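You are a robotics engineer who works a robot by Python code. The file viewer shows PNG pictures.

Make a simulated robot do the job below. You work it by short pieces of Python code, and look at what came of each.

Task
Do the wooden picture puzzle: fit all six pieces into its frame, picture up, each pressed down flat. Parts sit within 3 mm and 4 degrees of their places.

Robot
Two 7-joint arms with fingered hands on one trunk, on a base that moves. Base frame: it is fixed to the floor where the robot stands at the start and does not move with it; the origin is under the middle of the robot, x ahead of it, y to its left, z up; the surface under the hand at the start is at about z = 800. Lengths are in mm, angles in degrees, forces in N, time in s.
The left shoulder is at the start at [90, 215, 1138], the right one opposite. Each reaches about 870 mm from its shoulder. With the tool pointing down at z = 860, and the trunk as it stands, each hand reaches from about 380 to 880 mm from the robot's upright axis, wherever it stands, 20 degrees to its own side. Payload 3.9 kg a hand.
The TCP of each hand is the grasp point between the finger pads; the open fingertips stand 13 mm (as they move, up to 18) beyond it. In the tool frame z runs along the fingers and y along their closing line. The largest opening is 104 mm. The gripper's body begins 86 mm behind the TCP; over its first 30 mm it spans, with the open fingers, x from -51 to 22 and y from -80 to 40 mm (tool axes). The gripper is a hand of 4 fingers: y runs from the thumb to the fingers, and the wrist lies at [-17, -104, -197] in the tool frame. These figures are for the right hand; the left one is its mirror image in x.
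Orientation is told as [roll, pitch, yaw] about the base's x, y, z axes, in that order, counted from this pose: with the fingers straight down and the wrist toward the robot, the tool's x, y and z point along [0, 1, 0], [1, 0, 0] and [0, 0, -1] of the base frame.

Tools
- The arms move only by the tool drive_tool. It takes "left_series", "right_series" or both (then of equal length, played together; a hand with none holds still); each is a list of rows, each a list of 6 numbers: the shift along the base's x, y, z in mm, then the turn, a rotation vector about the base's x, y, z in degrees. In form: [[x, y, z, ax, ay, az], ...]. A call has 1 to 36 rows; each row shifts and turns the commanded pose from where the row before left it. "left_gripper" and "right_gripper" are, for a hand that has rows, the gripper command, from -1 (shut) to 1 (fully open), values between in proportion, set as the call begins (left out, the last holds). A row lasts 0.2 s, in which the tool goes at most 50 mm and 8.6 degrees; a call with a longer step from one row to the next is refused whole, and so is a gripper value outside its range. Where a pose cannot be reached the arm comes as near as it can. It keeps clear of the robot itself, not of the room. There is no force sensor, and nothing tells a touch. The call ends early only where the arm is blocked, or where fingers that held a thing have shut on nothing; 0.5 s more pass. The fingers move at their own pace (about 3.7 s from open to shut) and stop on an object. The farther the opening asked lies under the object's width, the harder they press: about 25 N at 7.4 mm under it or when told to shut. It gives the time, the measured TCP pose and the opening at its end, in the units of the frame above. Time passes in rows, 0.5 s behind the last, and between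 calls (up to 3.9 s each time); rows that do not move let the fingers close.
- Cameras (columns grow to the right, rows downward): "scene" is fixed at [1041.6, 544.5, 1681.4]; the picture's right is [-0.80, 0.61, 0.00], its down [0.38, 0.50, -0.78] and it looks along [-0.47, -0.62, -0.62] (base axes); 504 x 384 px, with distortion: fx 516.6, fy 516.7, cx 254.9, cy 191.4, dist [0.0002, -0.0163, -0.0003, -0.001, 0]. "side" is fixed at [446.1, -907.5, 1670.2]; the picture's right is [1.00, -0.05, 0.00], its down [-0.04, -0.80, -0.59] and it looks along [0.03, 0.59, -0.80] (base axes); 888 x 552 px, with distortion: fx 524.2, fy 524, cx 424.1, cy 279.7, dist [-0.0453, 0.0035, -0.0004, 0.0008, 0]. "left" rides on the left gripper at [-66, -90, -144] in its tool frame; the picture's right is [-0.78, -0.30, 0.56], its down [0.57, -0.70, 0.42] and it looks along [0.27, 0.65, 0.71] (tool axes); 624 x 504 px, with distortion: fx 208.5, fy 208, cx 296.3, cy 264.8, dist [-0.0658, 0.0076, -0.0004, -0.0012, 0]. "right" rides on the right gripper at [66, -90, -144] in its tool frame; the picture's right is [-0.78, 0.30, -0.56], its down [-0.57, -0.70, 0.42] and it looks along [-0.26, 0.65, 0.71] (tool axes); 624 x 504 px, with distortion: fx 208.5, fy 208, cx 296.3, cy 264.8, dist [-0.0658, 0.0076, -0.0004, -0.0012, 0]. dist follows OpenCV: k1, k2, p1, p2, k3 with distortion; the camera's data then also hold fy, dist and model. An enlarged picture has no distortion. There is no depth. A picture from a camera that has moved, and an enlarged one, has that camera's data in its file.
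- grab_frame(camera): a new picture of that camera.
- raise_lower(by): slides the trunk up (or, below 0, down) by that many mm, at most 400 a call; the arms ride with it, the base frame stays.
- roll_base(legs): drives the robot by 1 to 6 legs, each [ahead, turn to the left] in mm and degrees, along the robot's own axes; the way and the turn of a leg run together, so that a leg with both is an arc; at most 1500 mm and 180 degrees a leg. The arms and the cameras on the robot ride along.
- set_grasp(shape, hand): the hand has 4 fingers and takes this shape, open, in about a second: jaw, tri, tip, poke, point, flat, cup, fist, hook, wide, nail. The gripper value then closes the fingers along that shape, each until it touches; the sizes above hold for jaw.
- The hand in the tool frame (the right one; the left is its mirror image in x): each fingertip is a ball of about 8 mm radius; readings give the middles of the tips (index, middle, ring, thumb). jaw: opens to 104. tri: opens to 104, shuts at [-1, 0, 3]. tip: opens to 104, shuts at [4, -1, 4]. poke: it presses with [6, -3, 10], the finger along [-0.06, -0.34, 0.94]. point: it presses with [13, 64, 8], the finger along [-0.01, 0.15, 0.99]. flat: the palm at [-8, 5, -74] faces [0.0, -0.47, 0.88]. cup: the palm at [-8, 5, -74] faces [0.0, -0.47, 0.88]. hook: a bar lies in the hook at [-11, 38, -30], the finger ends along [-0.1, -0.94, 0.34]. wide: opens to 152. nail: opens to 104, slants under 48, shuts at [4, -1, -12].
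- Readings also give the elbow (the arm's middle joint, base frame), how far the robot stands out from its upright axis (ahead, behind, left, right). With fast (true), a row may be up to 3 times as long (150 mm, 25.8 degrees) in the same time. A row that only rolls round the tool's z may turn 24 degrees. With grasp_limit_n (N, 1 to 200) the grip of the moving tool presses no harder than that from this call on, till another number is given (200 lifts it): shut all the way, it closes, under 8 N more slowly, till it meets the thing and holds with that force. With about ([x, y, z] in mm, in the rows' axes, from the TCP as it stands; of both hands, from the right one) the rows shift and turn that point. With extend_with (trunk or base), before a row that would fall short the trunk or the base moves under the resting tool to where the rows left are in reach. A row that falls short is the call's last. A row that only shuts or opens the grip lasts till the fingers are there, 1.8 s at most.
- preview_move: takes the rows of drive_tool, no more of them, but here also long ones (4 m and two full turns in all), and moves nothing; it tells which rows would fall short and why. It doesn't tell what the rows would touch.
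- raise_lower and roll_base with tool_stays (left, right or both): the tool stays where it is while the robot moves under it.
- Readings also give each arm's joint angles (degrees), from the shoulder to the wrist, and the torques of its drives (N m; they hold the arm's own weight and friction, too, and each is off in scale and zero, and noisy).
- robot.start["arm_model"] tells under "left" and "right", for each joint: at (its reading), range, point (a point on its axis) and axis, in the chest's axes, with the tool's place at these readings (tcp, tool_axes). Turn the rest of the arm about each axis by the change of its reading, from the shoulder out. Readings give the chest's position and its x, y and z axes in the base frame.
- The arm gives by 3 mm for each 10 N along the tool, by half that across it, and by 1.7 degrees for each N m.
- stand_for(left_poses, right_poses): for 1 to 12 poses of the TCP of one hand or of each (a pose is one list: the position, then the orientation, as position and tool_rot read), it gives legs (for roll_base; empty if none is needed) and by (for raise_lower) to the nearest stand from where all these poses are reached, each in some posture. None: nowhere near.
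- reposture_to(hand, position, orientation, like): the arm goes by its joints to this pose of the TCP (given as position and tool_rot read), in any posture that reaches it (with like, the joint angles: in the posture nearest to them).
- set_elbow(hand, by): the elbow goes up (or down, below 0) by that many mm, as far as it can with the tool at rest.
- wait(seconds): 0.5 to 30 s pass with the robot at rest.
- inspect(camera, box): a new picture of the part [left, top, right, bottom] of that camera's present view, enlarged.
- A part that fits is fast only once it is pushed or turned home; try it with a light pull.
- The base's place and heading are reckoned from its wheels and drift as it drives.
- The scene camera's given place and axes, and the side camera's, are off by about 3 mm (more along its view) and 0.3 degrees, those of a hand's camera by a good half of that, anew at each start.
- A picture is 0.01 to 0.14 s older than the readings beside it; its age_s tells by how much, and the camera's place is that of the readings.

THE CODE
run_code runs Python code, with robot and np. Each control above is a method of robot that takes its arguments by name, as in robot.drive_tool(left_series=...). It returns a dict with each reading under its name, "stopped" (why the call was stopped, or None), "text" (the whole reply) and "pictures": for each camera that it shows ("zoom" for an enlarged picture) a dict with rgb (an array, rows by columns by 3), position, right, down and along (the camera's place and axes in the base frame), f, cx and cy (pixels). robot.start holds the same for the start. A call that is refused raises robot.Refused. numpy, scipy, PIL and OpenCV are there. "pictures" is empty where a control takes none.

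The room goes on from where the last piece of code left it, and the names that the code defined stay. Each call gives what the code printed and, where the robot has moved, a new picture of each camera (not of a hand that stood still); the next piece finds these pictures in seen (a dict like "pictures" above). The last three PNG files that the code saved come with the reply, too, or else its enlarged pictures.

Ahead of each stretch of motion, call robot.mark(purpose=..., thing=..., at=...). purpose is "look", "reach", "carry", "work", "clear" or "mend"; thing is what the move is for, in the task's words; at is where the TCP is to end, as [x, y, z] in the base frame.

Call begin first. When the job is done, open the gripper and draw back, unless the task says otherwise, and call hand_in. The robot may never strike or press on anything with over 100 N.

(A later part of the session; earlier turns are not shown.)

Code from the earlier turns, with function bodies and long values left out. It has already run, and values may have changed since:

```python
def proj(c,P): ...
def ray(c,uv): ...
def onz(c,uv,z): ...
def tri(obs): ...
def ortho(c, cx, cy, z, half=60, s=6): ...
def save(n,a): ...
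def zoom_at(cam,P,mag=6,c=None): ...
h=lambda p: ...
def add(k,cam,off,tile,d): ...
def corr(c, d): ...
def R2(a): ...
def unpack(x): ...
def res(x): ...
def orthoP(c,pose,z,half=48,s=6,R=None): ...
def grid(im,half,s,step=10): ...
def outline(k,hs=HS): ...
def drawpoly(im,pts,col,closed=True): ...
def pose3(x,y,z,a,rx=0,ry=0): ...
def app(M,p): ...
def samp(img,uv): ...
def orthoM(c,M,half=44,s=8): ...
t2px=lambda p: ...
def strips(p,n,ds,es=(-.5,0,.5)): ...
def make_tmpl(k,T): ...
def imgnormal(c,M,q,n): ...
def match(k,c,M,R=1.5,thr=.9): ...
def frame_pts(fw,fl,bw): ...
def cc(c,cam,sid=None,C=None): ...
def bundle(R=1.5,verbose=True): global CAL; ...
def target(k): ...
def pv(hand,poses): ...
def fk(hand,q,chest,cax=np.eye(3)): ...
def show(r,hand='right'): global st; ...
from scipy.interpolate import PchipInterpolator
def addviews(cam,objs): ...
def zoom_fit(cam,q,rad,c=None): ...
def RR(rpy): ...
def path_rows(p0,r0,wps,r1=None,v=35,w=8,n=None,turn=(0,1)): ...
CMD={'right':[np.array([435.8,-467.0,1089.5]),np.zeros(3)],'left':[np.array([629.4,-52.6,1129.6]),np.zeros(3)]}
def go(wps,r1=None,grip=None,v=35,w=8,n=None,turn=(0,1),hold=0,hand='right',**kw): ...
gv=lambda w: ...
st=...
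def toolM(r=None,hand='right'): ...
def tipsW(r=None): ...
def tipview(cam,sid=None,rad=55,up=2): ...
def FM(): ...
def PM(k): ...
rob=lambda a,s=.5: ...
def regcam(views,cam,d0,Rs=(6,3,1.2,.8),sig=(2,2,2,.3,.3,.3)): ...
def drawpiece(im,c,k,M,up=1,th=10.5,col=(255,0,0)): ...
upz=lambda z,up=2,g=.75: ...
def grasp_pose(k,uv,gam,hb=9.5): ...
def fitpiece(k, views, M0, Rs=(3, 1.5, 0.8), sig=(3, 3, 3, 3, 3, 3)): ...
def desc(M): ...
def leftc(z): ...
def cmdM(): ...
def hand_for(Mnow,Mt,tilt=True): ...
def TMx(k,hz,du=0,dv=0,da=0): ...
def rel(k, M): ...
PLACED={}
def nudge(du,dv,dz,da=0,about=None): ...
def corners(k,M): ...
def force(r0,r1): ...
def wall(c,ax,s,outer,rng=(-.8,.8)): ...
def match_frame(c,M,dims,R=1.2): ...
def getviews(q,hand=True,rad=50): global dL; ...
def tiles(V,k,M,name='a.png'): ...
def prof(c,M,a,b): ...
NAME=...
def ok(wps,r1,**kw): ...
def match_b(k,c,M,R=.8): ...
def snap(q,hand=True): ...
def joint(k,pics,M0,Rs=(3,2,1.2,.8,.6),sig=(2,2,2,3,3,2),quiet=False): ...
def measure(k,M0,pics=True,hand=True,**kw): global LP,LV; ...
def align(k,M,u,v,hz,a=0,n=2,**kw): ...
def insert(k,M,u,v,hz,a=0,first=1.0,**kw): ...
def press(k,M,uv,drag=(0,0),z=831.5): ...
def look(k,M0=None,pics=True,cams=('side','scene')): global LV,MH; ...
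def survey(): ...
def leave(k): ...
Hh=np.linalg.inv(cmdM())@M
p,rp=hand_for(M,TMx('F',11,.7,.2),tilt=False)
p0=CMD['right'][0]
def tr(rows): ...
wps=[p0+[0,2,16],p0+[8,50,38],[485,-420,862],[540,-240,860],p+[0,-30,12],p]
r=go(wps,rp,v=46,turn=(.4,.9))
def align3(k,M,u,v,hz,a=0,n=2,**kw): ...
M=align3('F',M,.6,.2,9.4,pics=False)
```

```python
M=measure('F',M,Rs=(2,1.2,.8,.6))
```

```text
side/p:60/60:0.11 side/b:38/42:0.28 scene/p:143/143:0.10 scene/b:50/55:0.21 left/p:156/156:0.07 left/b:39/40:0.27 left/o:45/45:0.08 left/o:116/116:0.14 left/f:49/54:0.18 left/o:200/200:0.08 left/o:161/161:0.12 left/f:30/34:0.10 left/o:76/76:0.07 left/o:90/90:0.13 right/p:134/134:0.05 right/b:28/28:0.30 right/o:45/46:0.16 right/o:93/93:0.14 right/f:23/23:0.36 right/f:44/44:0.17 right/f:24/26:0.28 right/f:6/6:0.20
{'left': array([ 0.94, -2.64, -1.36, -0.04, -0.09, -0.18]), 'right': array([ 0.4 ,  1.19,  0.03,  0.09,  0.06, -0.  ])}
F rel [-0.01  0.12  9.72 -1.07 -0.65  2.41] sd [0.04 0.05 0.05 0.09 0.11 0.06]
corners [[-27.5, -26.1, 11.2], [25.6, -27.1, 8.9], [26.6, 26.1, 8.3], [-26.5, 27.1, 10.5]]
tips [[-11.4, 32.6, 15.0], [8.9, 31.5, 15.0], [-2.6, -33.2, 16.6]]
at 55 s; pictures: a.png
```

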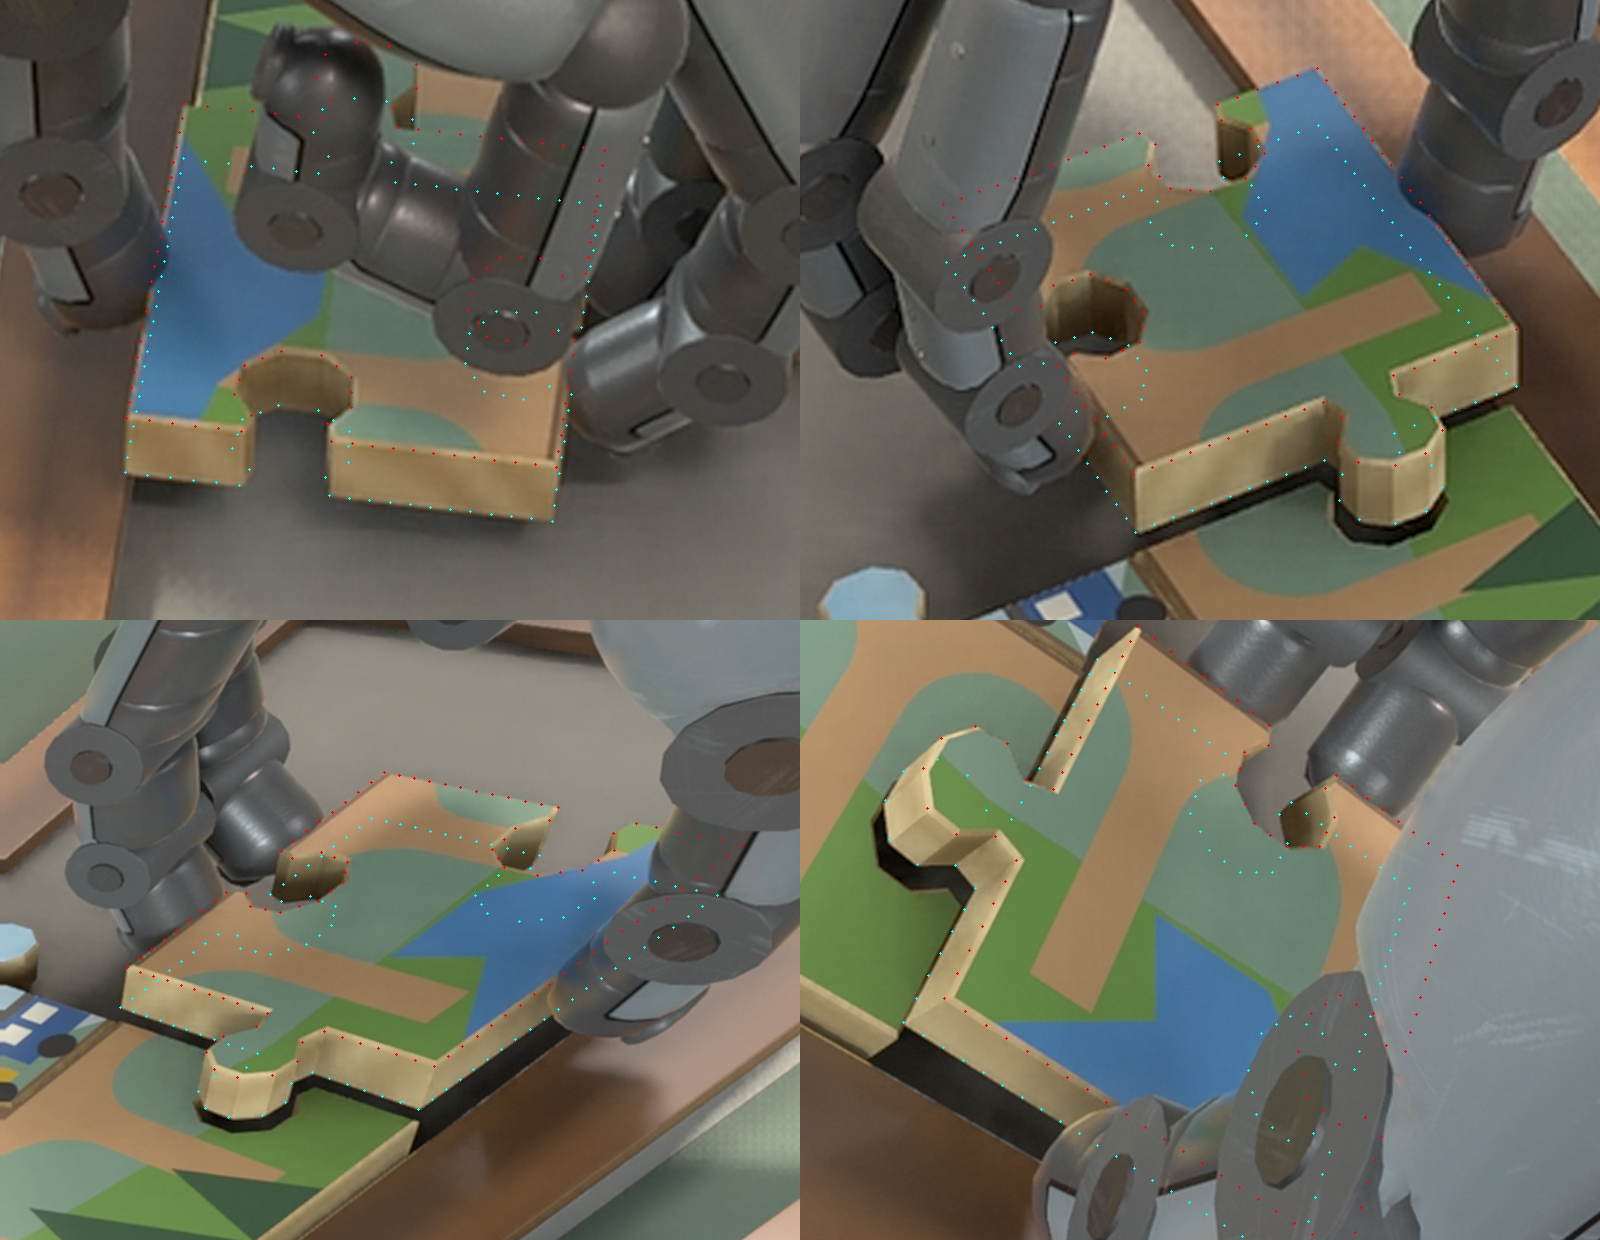

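```python
def insert3(k,M,u,v,h1,h2,a=0,**kw):
    Hh=np.linalg.inv(cmdM())@M;r0=st;p1,rp=hand_for(M,TMx(k,h1,u,v,a));p2=p1+[0,0,h2-h1]
    rows=path_rows(*CMD['right'],[p1],rp,n=2)+path_rows(p1,rp,[p2],v=3)
    r=robot.drive_tool(right_series=rows);CMD['right']=[p2,rp];show(r);print('force',force(r0,r))
    return measure(k,cmdM()@Hh,Rs=(3,2,1.2,.8,.6),**kw)
M=insert3('F',M,.65,.2,9.3,3.0)
```

```text
stopped None t 56.6 pos [531.1, -79.4, 830.6] rot [-0.5, -0.7, -8.8] w 48.1
 tips [[9.6, 31.4, 4.6], [-10.7, 30.3, 4.0], [-29.5, -5.3, -63.2], [-0.2, -35.6, 2.9]]
 q [54.1, 57.0, -76.0, 133.7, 26.6, -89.4, 98.7] tau [13.69, 3.87, 6.8, 3.66, -1.26, -0.11, -0.03] chest [50.0, 0.5, 1112.1]
force [ 1.21  0.17 -1.04]
side/p:72/72:0.09 side/b:34/42:0.38 scene/p:141/141:0.08 scene/b:49/54:0.42 left/p:156/156:0.07 left/b:39/40:0.23 left/o:55/55:0.08 left/o:65/80:0.50 left/f:53/53:0.22 left/o:200/200:0.09 left/o:68/87:0.50 left/f:24/25:0.23 left/o:76/76:0.07 left/o:42/44:0.28 right/p:134/134:0.05 right/b:28/28:0.38 right/o:34/49:0.32 right/f:23/23:0.36 right/f:44/44:0.16 right/f:23/24:0.21 right/f:3/3:0.24
{'left': array([ 0.24, -2.66, -1.46, -0.05, -0.05, -0.14]), 'right': array([ 2.49,  1.09, -0.03, -0.02,  0.08, -0.09])}
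F rel [ 1.39 -0.05  2.48  1.3   0.2   0.8 ] sd [0.04 0.05 0.06 0.1  0.11 0.06]
corners [[-24.7, -27.2, 2.8], [28.4, -26.0, 2.0], [27.2, 27.2, 2.2], [-26.0, 26.0, 3.0]]
tips [[-10.6, 31.7, 8.0], [9.8, 31.1, 8.8], [0.8, -35.0, 9.0]]
at 57 s; pictures: scene, right, side, a.png
```

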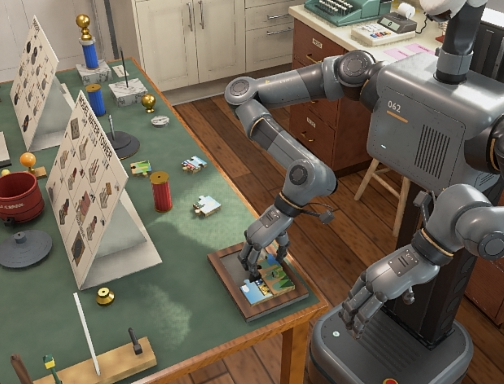

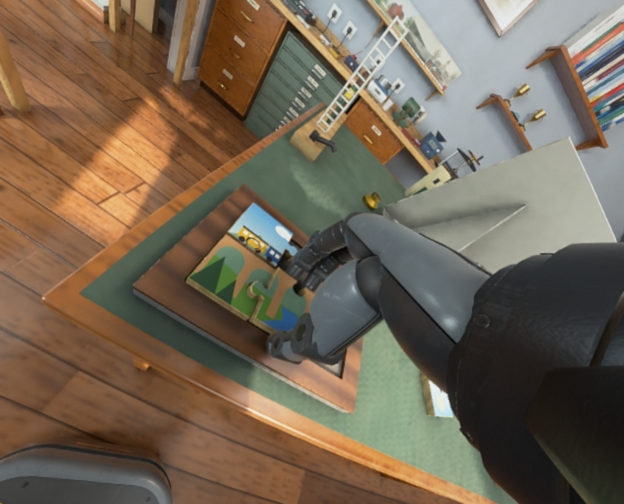

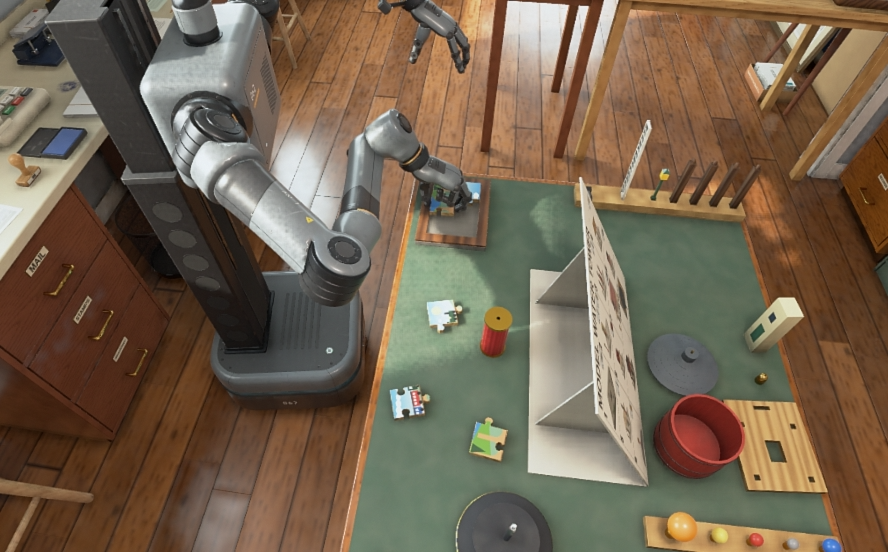

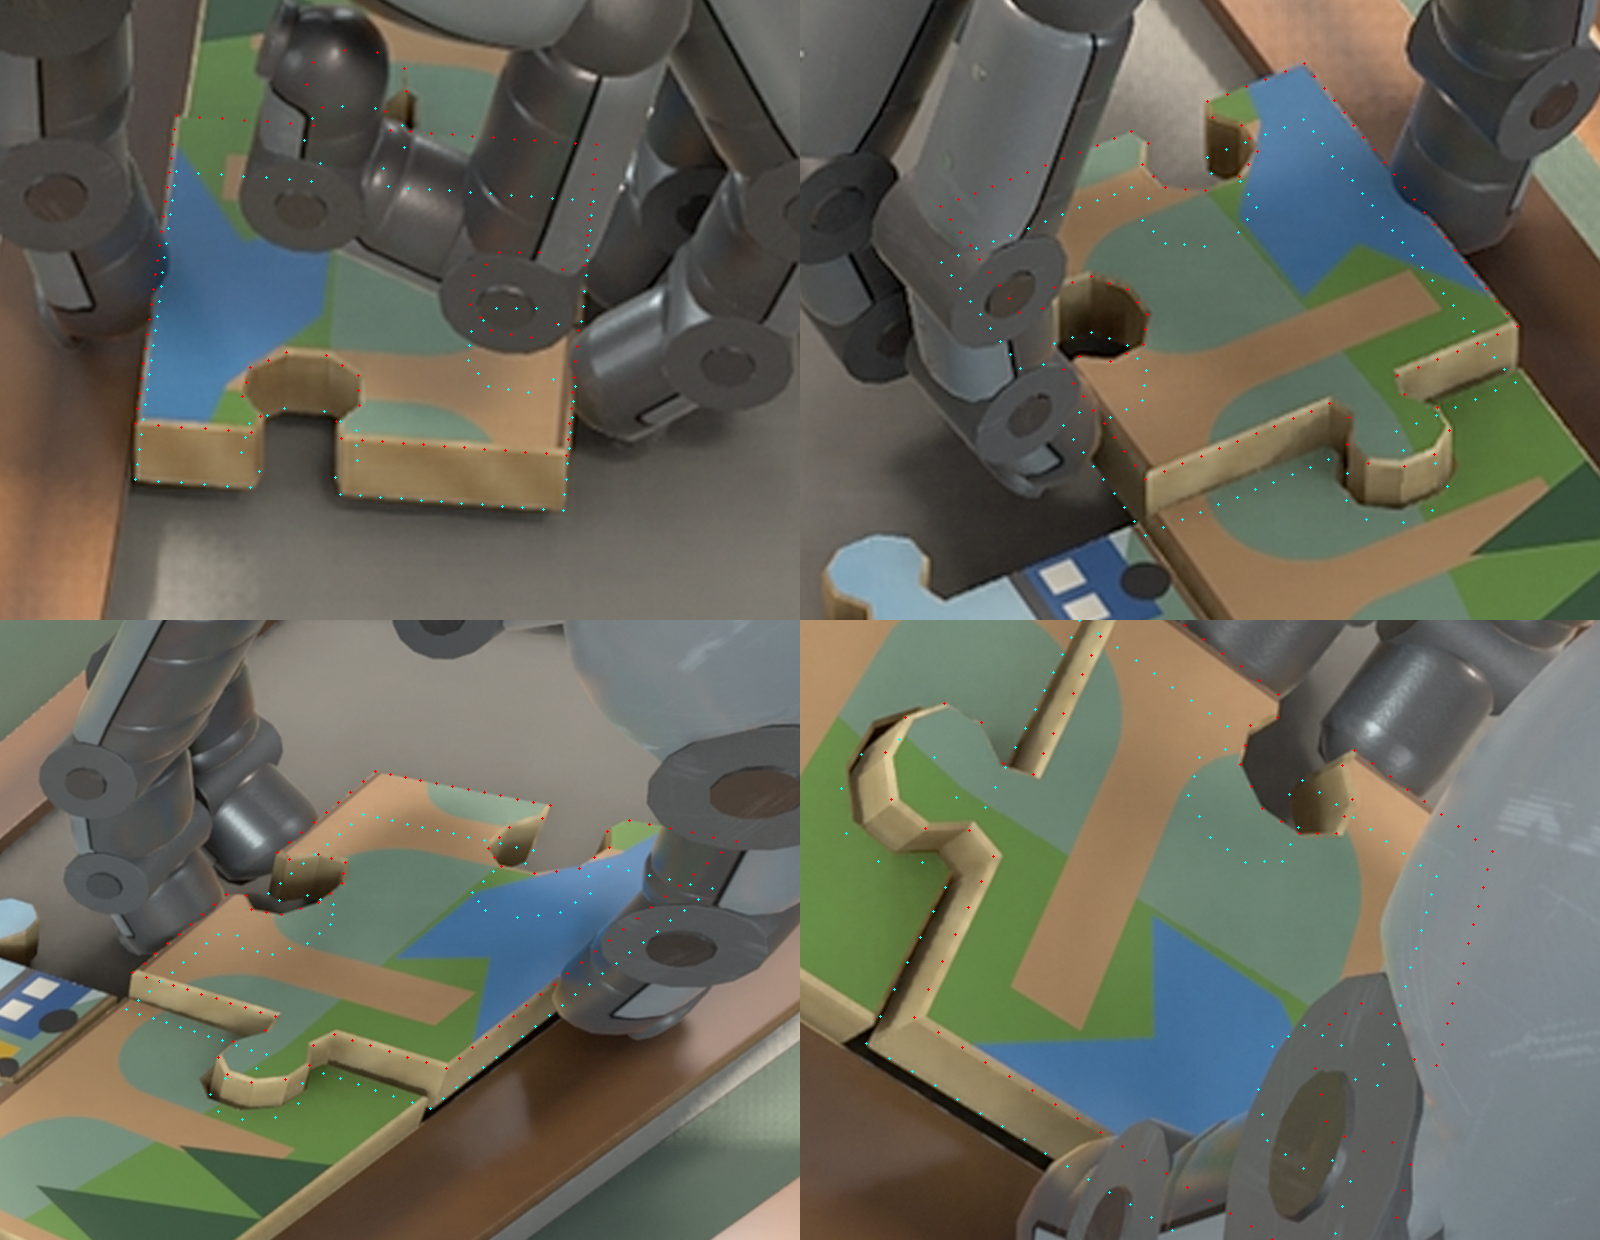

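```python
p,rp=nudge(-1.5,.15,-1.6,-1.0,M[:3,3]);r0=st
r=go([p],rp,n=2);print(force(r0,r))
M=measure('F',TMx('F',1,0,0),pics=False)
e=rel('F',M)
if abs(e[0])<1.2 and -.6<e[1]<1.2 and abs(e[3])<1.3:
    r=go([p],rp,n=1,grip=gv(60))
    M=measure('F',TMx('F',-3.3))
```

```text
2 rows; cmd [531.93 -76.84 830.03] [-0.49 -0.92 -9.68]
stopped None t 57.5 pos [531.9, -78.6, 830.2] rot [-0.4, -0.6, -9.5] w 48.0
 tips [[9.6, 31.4, 4.6], [-10.7, 30.3, 4.0], [-29.5, -5.3, -63.2], [-1.0, -34.3, 3.7]]
 q [55.0, 56.6, -76.9, 133.2, 26.9, -89.7, 99.9] tau [13.38, 3.8, 6.28, 4.17, -0.68, 0.33, 0.03] chest [48.4, -0.2, 1113.3]
[-0.95  1.29 -1.65]
side/p:73/73:0.09 side/b:29/40:0.34 scene/p:141/141:0.06 scene/b:48/53:0.35 left/p:154/155:0.07 left/b:38/40:0.21 left/o:61/61:0.13 left/o:69/97:0.75 left/f:52/52:0.22 left/o:200/200:0.13 left/o:75/107:0.72 left/f:25/26:0.20 left/o:75/75:0.12 left/o:48/52:0.50 right/p:134/134:0.06 right/b:28/28:0.42 right/o:30/70:1.20 right/f:23/23:0.55 right/f:43/45:0.23 right/f:23/25:0.24 right/f:3/3:0.50
{'left': array([ 0.28, -3.23, -1.89, -0.08, -0.06, -0.12]), 'right': array([ 0.91,  1.36, -0.29, -0.04,  0.07, -0.04])}
F rel [0.54 0.17 1.72 1.44 0.09 0.76] sd [0.04 0.05 0.06 0.1  0.12 0.06]
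corners [[-25.5, -27.1, 2.0], [27.7, -25.7, 1.3], [26.3, 27.5, 1.4], [-26.9, 26.1, 2.1]]
tips [[-11.1, 32.5, 7.6], [9.2, 31.6, 8.3], [0.2, -33.1, 7.9]]
at 57 s; pictures: scene, side, 422_zoom.png, 423_zoom.png, 424_zoom.png
```

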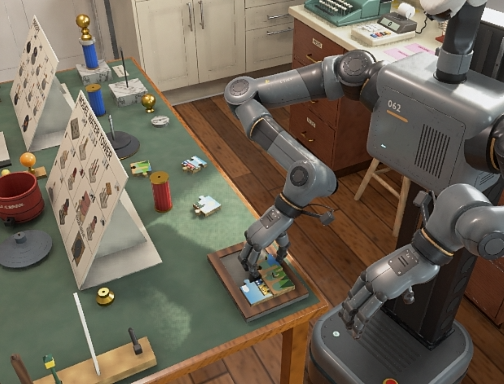

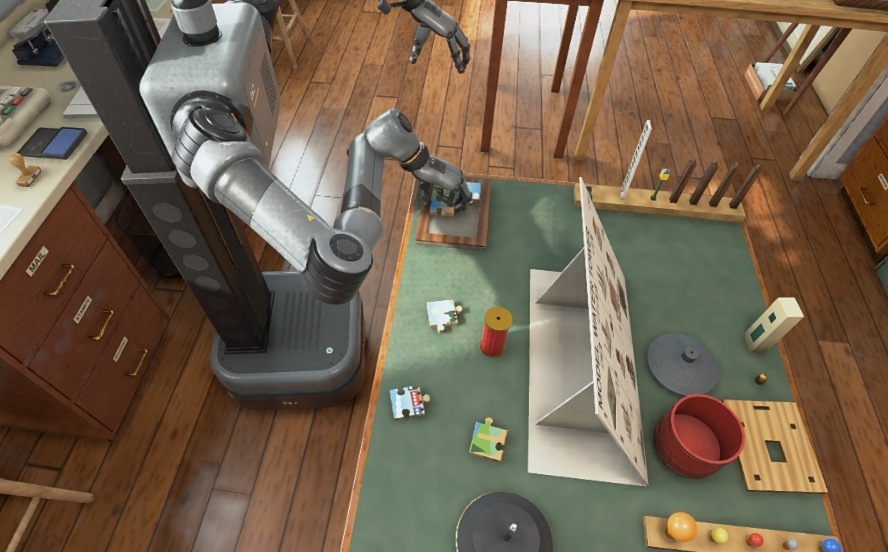

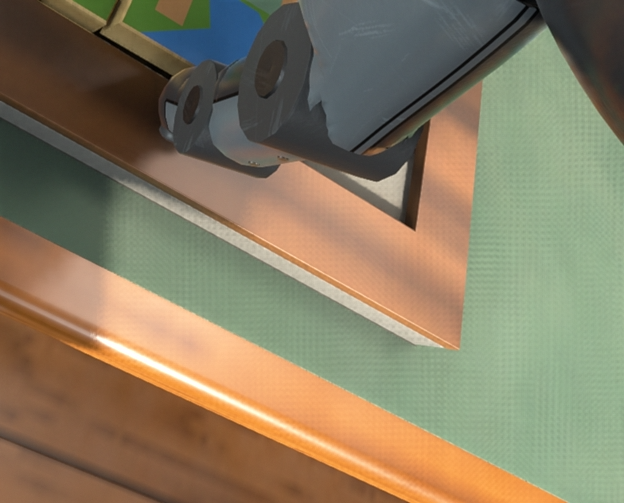

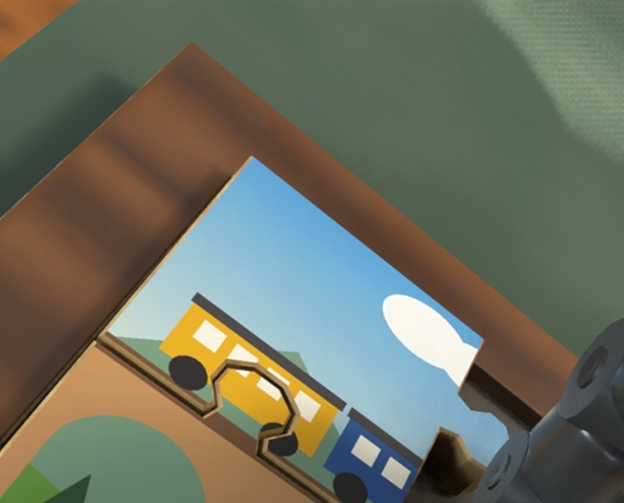

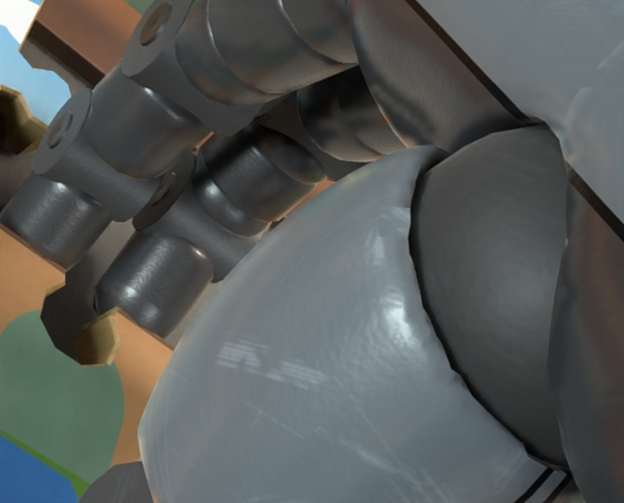

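```python
r=go([p+[0,0,.5]],rp,n=1,grip=gv(60))
survey()
M=measure('F',TMx('F',-3.3))
```

```text
1 rows; cmd [531.93 -76.84 830.53] [-0.49 -0.92 -9.68]
stopped None t 58.8 pos [532.0, -78.4, 830.0] rot [-0.4, -0.6, -9.6] w 61.8
 tips [[9.9, 36.2, 4.0], [-11.8, 37.6, 3.8], [-29.5, -5.3, -63.2], [-0.3, -41.8, 2.7]]
 q [54.9, 56.6, -76.9, 133.3, 26.8, -89.7, 100.0] tau [13.68, 3.87, 7.03, 3.93, -1.15, -0.15, 0.01] chest [48.6, 0.0, 1113.2]
placed B [ 0.35 -0.16 -3.26  0.89  0.06 -0.01] [45, 200] 0.07
placed A [ 0.77 -0.62 -3.17  0.73  0.12 -0.05] [31, 176] 0.09
side/p:88/88:0.12 side/b:27/44:0.41 scene/p:144/144:0.06 scene/b:50/52:0.34 left/p:159/159:0.05 left/b:48/48:0.19 left/o:62/62:0.08 left/o:138/139:0.10 left/f:47/53:0.24 left/o:200/200:0.08 left/o:162/162:0.12 left/f:21/28:0.12 left/o:76/76:0.08 left/o:93/94:0.09 right/p:137/138:0.04 right/b:28/29:0.35 right/o:90/90:0.14 right/f:21/24:0.31 right/f:39/42:0.20 right/f:22/24:0.28 right/f:4/4:0.36
{'left': array([ 0.87, -2.51, -1.45, -0.05, -0.08, -0.2 ]), 'right': array([ 0.85,  1.44, -0.3 , -0.04,  0.07, -0.05])}
F rel [ 1.24  0.78 -3.19  1.21  0.02 -0.01] sd [0.04 0.04 0.05 0.09 0.11 0.06]
corners [[-24.8, -26.4, -3.2], [28.4, -25.2, -3.2], [27.3, 27.9, -3.2], [-25.9, 26.8, -3.2]]
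tips [[-11.6, 37.4, 8.0], [10.1, 39.0, 8.4], [-0.7, -40.6, 8.6]]
at 59 s; pictures: scene, right, side, a.png
```

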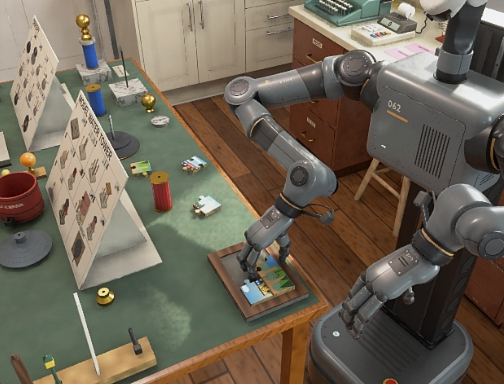

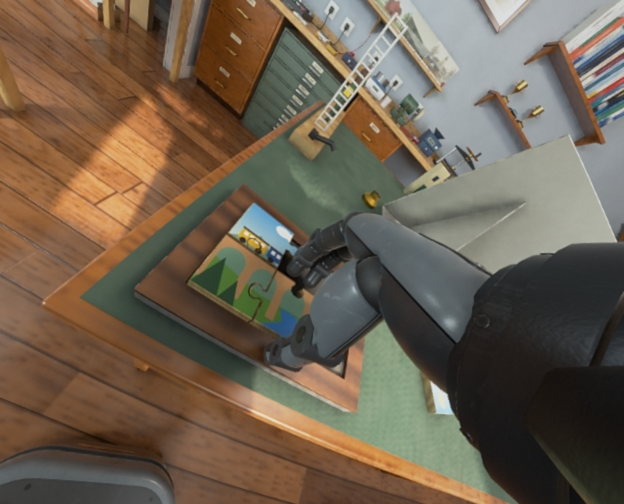

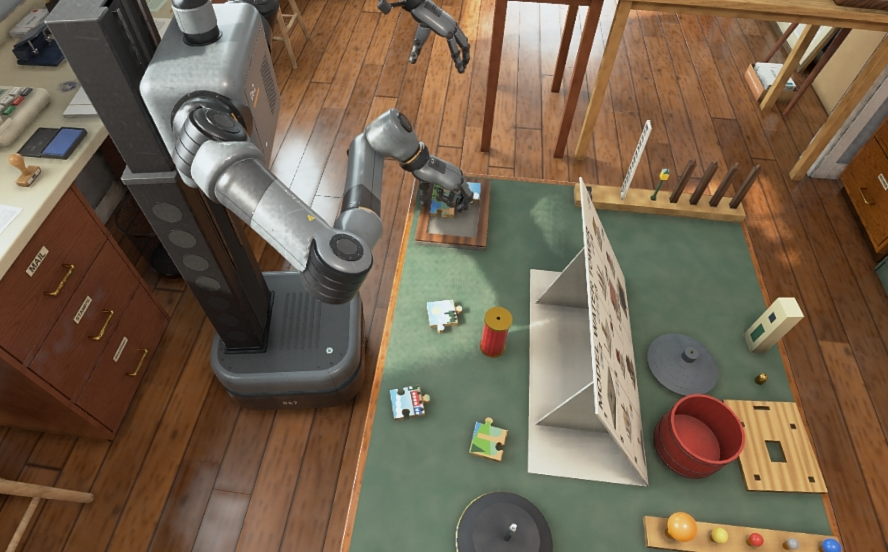

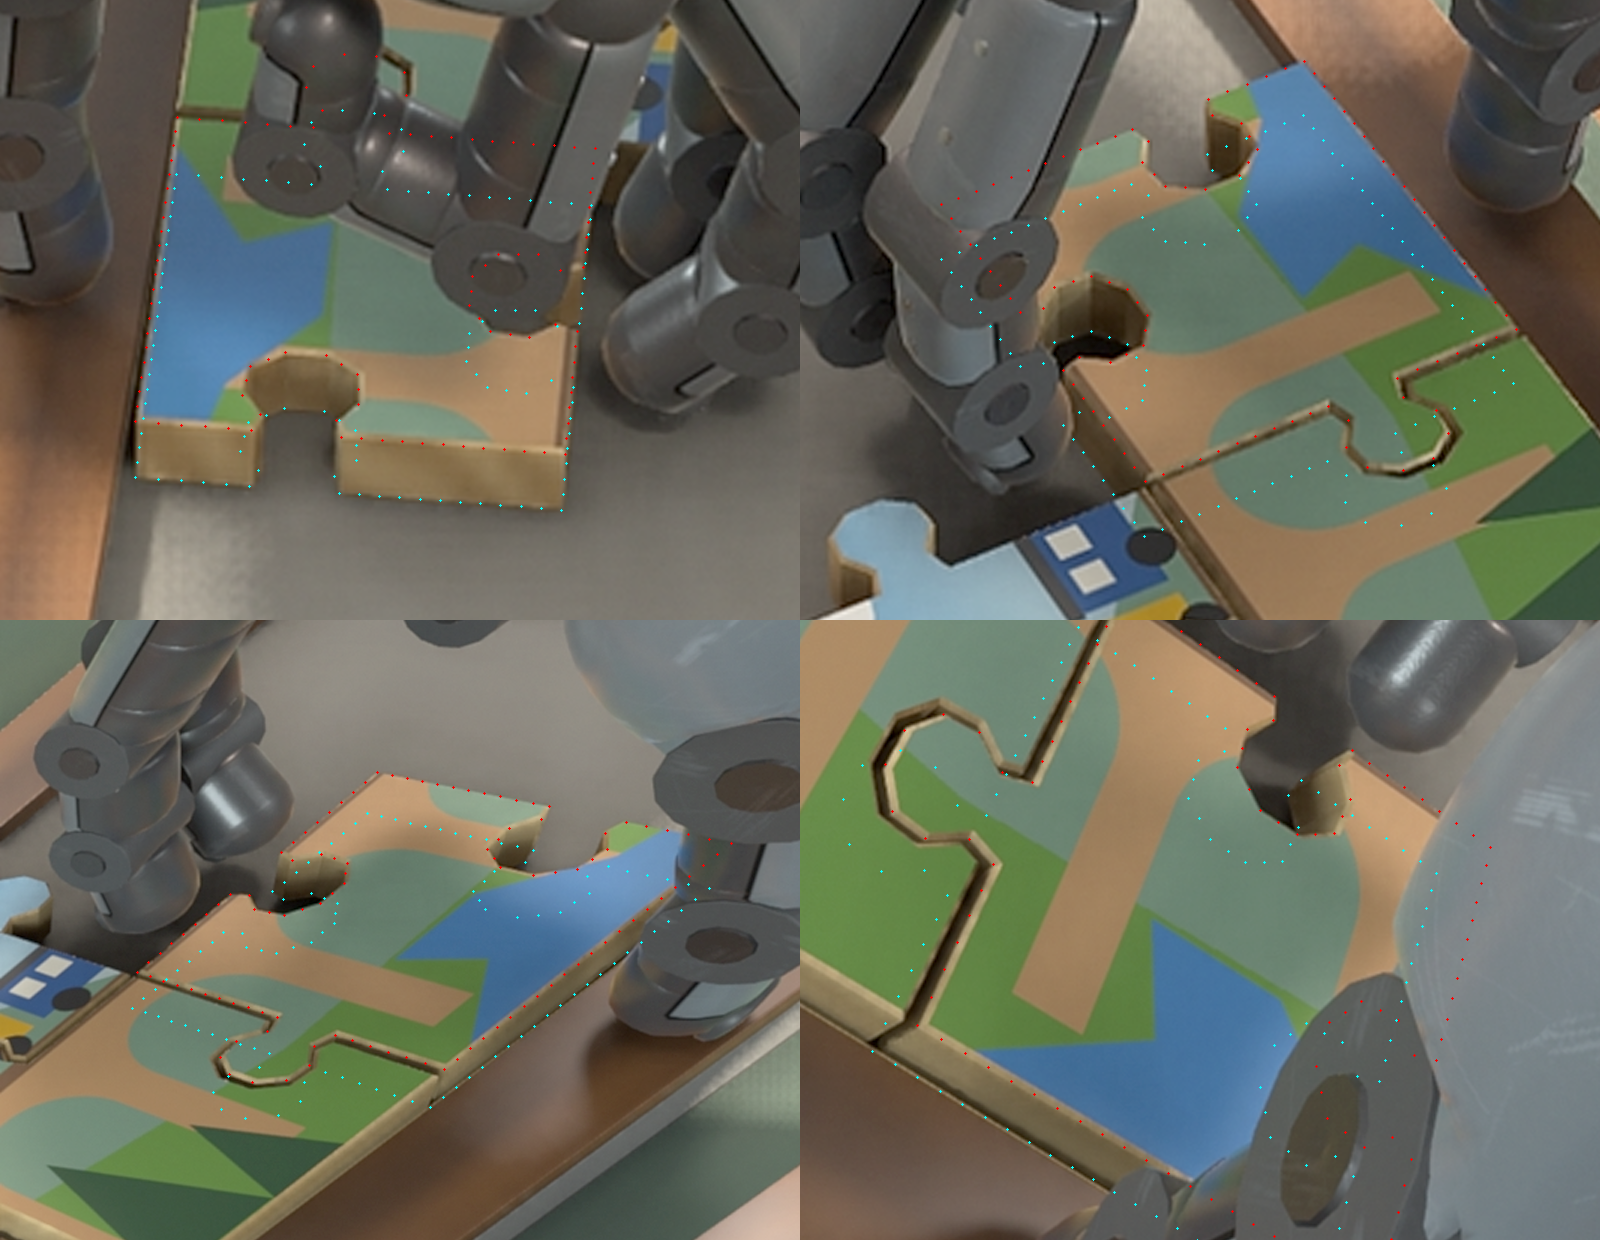

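```python
def touch(k,M,uv,z=836.2,rp=None):
    c0=app(M,[uv[0],uv[1],0])
    robot.mark(purpose='work',thing=NAME[k],at=[c0[0],c0[1],837])
    p=CMD['right'][0].copy();p[2]=max(843,p[2]+4)
    go([p],n=2 if p[2]-CMD['right'][0][2]>7 else 1)
    rp=[0,-1,CMD['right'][1][2]] if rp is None else rp
    r0=go([np.r_[c0[:2],841.5]],rp,grip=gv(8),n=8,grasp_limit_n=200)
    return r0,np.r_[c0[:2],z]
def slide(pt,du,dv,da):
    rp=CMD['right'][1].copy();rows=path_rows(*CMD['right'],[pt],n=2);CMD['right'][0]=pt
    p,rp2=nudge(du,dv,0,da);rows+=path_rows(pt,rp,[p],rp2,n=3)
    r=robot.drive_tool(right_series=rows);CMD['right']=[p,rp2];show(r);return r
r0,pt=touch('F',M,(-2,-3),z=836.8)
r1=slide(pt,-2.4,-1.6,-1.6);print(force(r0,r1))
survey();M=measure('F',TMx('F',-3.3),pics=False);save('a.png',np.zeros((8,8,3)))
```

```text
2 rows; cmd [531.93 -76.84 843.  ] [-0.49 -0.92 -9.68]
stopped None t 59.7 pos [531.9, -77.7, 842.2] rot [-0.3, -0.7, -9.6] w 59.7
 tips [[9.9, 36.9, 4.2], [-11.1, 38.1, 3.9], [-30.1, -6.8, -56.4], [-1.5, -39.2, 3.2]]
 q [55.6, 57.0, -75.4, 134.3, 28.5, -90.8, 99.6] tau [14.16, 3.87, 7.29, 3.97, -1.15, -0.19, -0.06] chest [48.7, 0.0, 1113.2]
8 rows; cmd [528.45 -78.5  841.5 ] [ 0.   -1.   -9.68]
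stopped None t 62.3 pos [529.6, -80.2, 841.3] rot [-0.1, -0.8, -9.7] w 7.5
 tips [[7.5, 11.8, 4.5], [-11.0, 12.1, 3.6], [-30.2, -6.7, -53.7], [0.1, -11.8, 2.8]]
 q [55.0, 57.7, -75.5, 135.1, 27.6, -90.5, 99.9] tau [13.43, 4.45, 6.96, 4.08, -1.27, -0.04, 0.02] chest [48.6, 0.0, 1113.2]
stopped None t 63.6 pos [527.2, -76.5, 837.8] rot [0.1, -0.9, -11.1] w 9.0
 tips [[7.5, 11.8, 4.5], [-11.0, 12.1, 3.6], [-30.2, -6.7, -53.7], [0.1, -11.8, 2.8]]
 q [54.6, 56.3, -75.9, 134.5, 26.9, -91.8, 101.5] tau [13.32, 3.13, 6.42, 3.39, -0.75, -0.04, 0.04] chest [48.3, -0.1, 1113.2]
[-0.1   0.74 -2.11]
placed B [ 0.33 -0.11 -3.22  0.82  0.01 -0.02] [96, 200] 0.11
placed A [ 0.81 -0.63 -3.23  0.76  0.17 -0.05] [48, 175] 0.09
side/p:42/42:0.13 side/b:25/35:0.49 scene/p:109/109:0.07 scene/b:38/38:0.25 left/p:98/98:0.05 left/b:52/52:0.16 left/o:60/60:0.06 left/o:134/134:0.10 left/f:56/58:0.19 left/o:199/199:0.09 left/o:158/158:0.10 left/f:47/47:0.15 left/o:74/74:0.07 left/o:85/85:0.09 right/p:83/83:0.07 right/b:50/51:0.13 right/o:98/98:0.14 right/f:24/25:0.26 right/f:47/47:0.13 right/f:26/28:0.21 right/f:7/7:0.25
{'left': array([ 1.01, -2.66, -2.01, -0.05, -0.11, -0.17]), 'right': array([ 1.56,  0.34, -0.4 ,  0.07, -0.01, -0.1 ])}
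F rel [ 1.18  0.73 -3.19  1.21  0.17 -0.07] sd [0.04 0.05 0.06 0.14 0.14 0.08]
corners [[-24.8, -26.4, -3.3], [28.3, -25.3, -3.2], [27.2, 27.9, -3.1], [-26.0, 26.8, -3.1]]
tips [[-9.7, 8.1, 15.2], [8.8, 8.1, 16.1], [-2.7, -15.6, 16.5]]
at 64 s; pictures: scene, right, side, a.png
```

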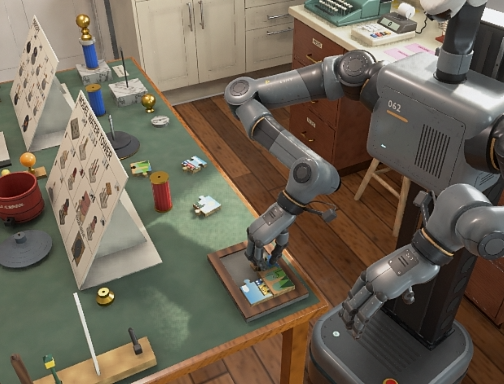

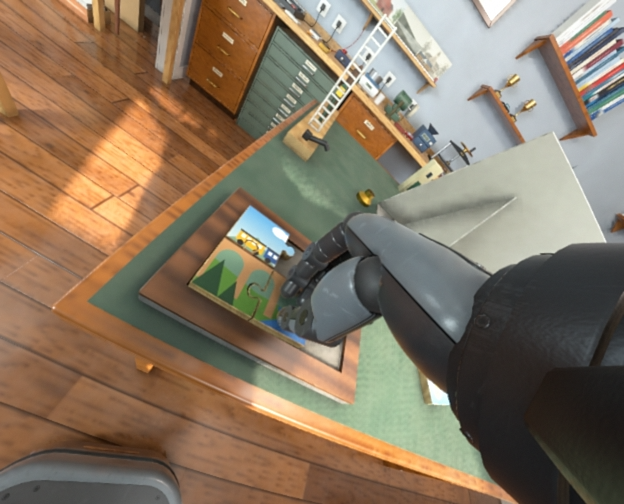

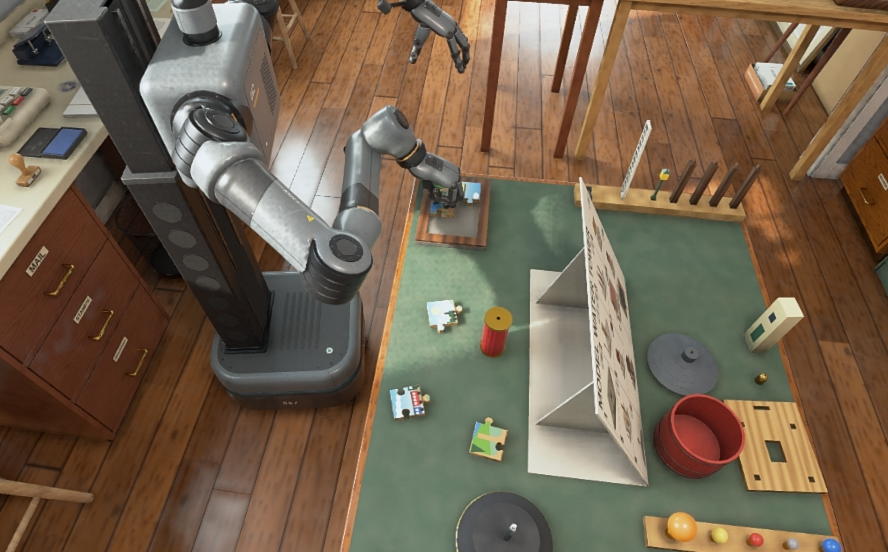

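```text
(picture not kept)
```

```python
p=CMD['right'][0].copy();p[2]=831.5
r1=go([p],n=3);print(force(r0,r1))
PLACED['F']=M
leave('F')
g,psi=grasp_pose('E',(4.1,1.2),90);g[2]=815.6;print(g,psi)
wps=[[510,-160,866],[465,-420,872],[490,-560,862],g+[-12,4,28],g+[0,0,14]]
rows=np.array(path_rows(*CMD['right'],wps,[0,-1,psi],v=46));pp=CMD['right'][0]+np.cumsum(rows[:,:3],0)
fing=pp[:,:2]+R2(psi)@np.array([50,0]);print('clear of red column',np.linalg.norm(fing-[599,-429],axis=1).min()-24-30)
ok(wps,[0,-1,psi],v=46)
robot.mark(purpose='reach',thing=NAME['E'],at=g.tolist())
r=go(wps,[0,-1,psi],grip=gv(66),v=46);print(r['right_elbow'])
survey();M=look('E')
```

```text
3 rows; cmd [527.3  -75.85 831.5 ] [  0.    -1.   -11.28]
stopped None t 64.6 pos [527.0, -76.0, 837.9] rot [0.3, -1.1, -11.0] w 8.4
 tips [[7.5, 11.8, 4.5], [-11.0, 12.1, 3.6], [-30.2, -6.7, -53.7], [0.1, -11.8, 2.8]]
 q [54.4, 56.3, -75.9, 134.4, 26.7, -91.5, 101.5] tau [9.52, 3.84, 3.26, 2.74, 0.41, 0.31, -0.14] chest [48.9, 1.0, 1112.8]
[  0.35   1.19 -10.77]
1 rows; cmd [527.3  -75.85 845.5 ] [  0.    -1.   -11.28]
stopped None t 65.3 pos [527.1, -76.0, 844.8] rot [0.2, -0.8, -10.9] w 8.6
 tips [[7.5, 11.8, 4.5], [-11.0, 12.1, 3.6], [-30.2, -6.7, -53.7], [0.8, -13.9, 3.5]]
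 q [54.9, 56.5, -74.9, 135.1, 28.0, -92.7, 101.1] tau [14.3, 3.77, 7.18, 3.62, -1.17, -0.23, -0.05] chest [49.8, 0.0, 1112.6]
[ 568.92 -618.26  815.6 ] -18.972103787250205
clear of red column 34.1947148261642
22 rows; cmd [ 568.92 -618.26  829.6 ] [  0.    -1.   -18.97]
stopped None t 70.3 pos [569.4, -618.8, 828.8] rot [0.1, -1.0, -19.0] w 64.7
 tips [[9.7, 39.8, 4.4], [-10.6, 40.5, 3.8], [-30.2, -6.7, -53.7], [0.7, -41.9, 2.8]]
 q [10.7, 36.5, 29.7, 89.6, 30.9, -78.2, -3.8] tau [12.46, 13.75, 3.17, 8.08, -0.44, 0.68, -0.02] chest [50.0, -0.5, 1113.5]
[199.6, -402.2, 900.3]
placed B [ 0.35 -0.09 -3.23  0.85  0.06  0.  ] [200, 200] 0.13
placed A [ 0.78 -0.58 -3.18  0.69  0.12 -0.03] [175, 175] 0.09
placed F [ 1.08  0.72 -3.14  1.16  0.07 -0.02] [159, 159] 0.13
E fixed [ 569.11 -613.95  813.56 -108.9    -0.      0.  ] [29, 180] 0.05
E hand  [ 568.4  -615.24  813.42 -109.     -0.03    0.03] [153] 0.05
tips in piece [[-5.1, 41.7, 11.6], [15.2, 42.4, 12.1], [3.7, -40.0, 11.7]]
tips in piece (hand cam) [[-6.7, 42.0, 11.7], [13.6, 42.7, 12.3], [2.3, -39.7, 11.8]]
at 70 s; pictures: scene, right, side, a.png
```

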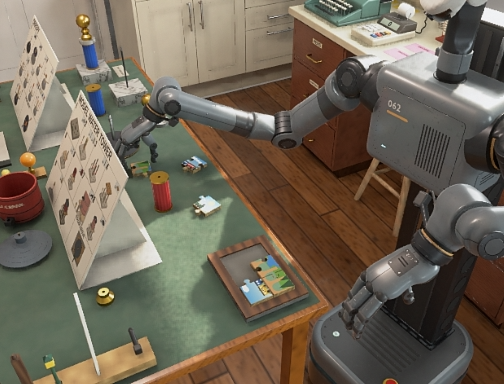

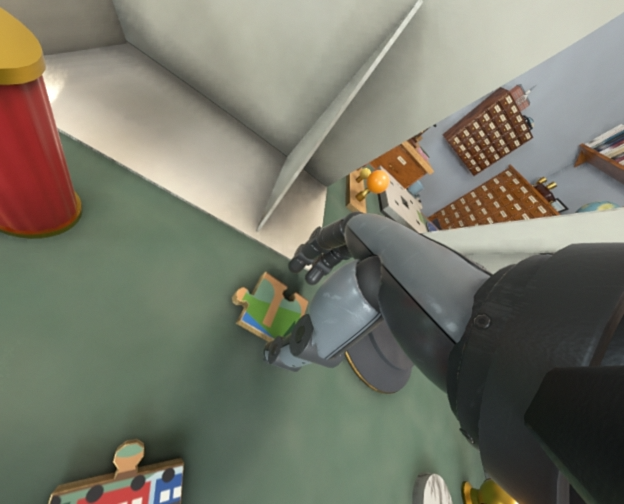

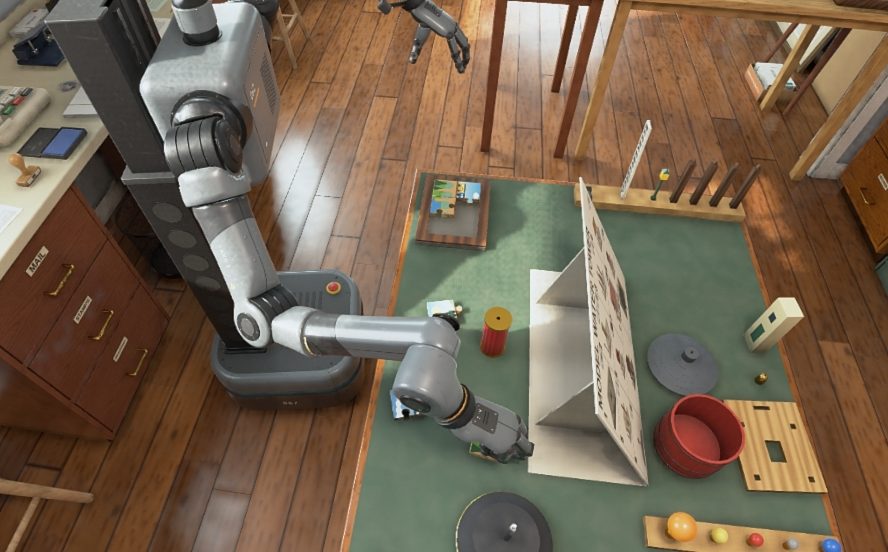

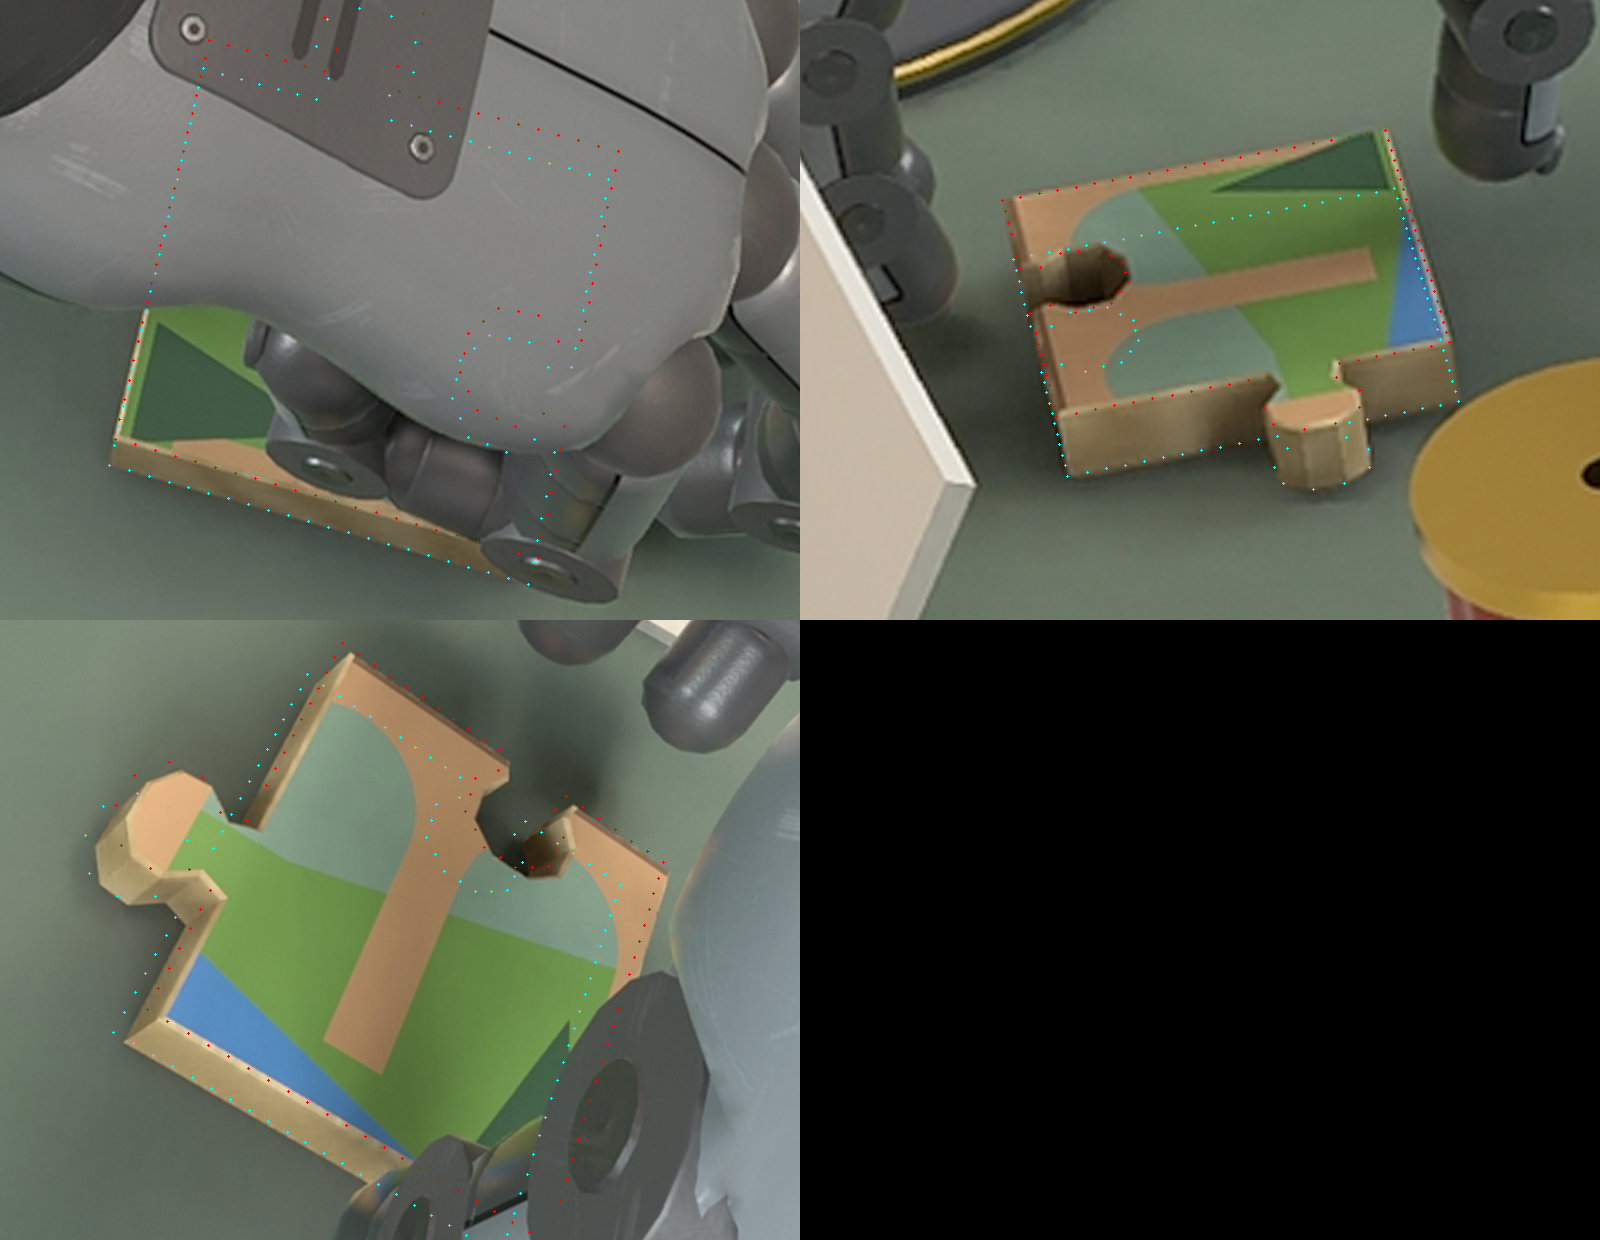

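```python
g,psi=grasp_pose('E',(4.7,1.0),90);g[2]=815.6
r=go([g],v=9)
r=go([g],grip=-1,n=1,hold=2,grasp_limit_n=5)
M=look('E',M)
```

```text
2 rows; cmd [ 568.54 -618.76  815.6 ] [  0.    -1.   -18.97]
stopped None t 71.2 pos [569.0, -618.4, 814.7] rot [0.1, -1.0, -19.0] w 64.7
 tips [[9.7, 39.8, 4.4], [-10.6, 40.5, 3.8], [-30.2, -6.7, -53.7], [0.7, -41.9, 2.8]]
 q [10.2, 35.8, 29.3, 88.7, 30.6, -76.5, -4.3] tau [11.39, 13.15, 3.2, 8.81, -0.5, 0.64, 0.01] chest [49.9, -0.5, 1113.5]
3 rows; cmd [ 568.54 -618.76  815.6 ] [  0.    -1.   -18.97]
stopped None t 72.8 pos [569.4, -619.2, 815.8] rot [0.2, -1.0, -19.0] w 48.4
 tips [[10.5, 31.4, 4.5], [-10.8, 32.0, 4.2], [-29.8, -6.7, -60.4], [-0.5, -34.2, 3.3]]
 q [10.2, 35.8, 29.3, 88.7, 30.6, -76.5, -4.3] tau [11.65, 13.06, 3.28, 7.87, -0.47, 0.49, -0.05] chest [49.9, -0.4, 1113.5]
E fixed [ 570.55 -614.21  813.56 -108.45   -0.01    0.  ] [13, 181] 0.06
E hand  [ 571.22 -614.12  813.19 -108.55   -0.01    0.02] [131] 0.05
tips in piece [[-5.1, 32.1, -1.7], [16.2, 32.5, -1.4], [5.3, -33.6, -1.7]]
tips in piece (hand cam) [[-4.9, 31.4, -1.3], [16.4, 31.9, -1.1], [5.6, -34.2, -1.3]]
at 73 s; pictures: scene, right, side, a.png
```

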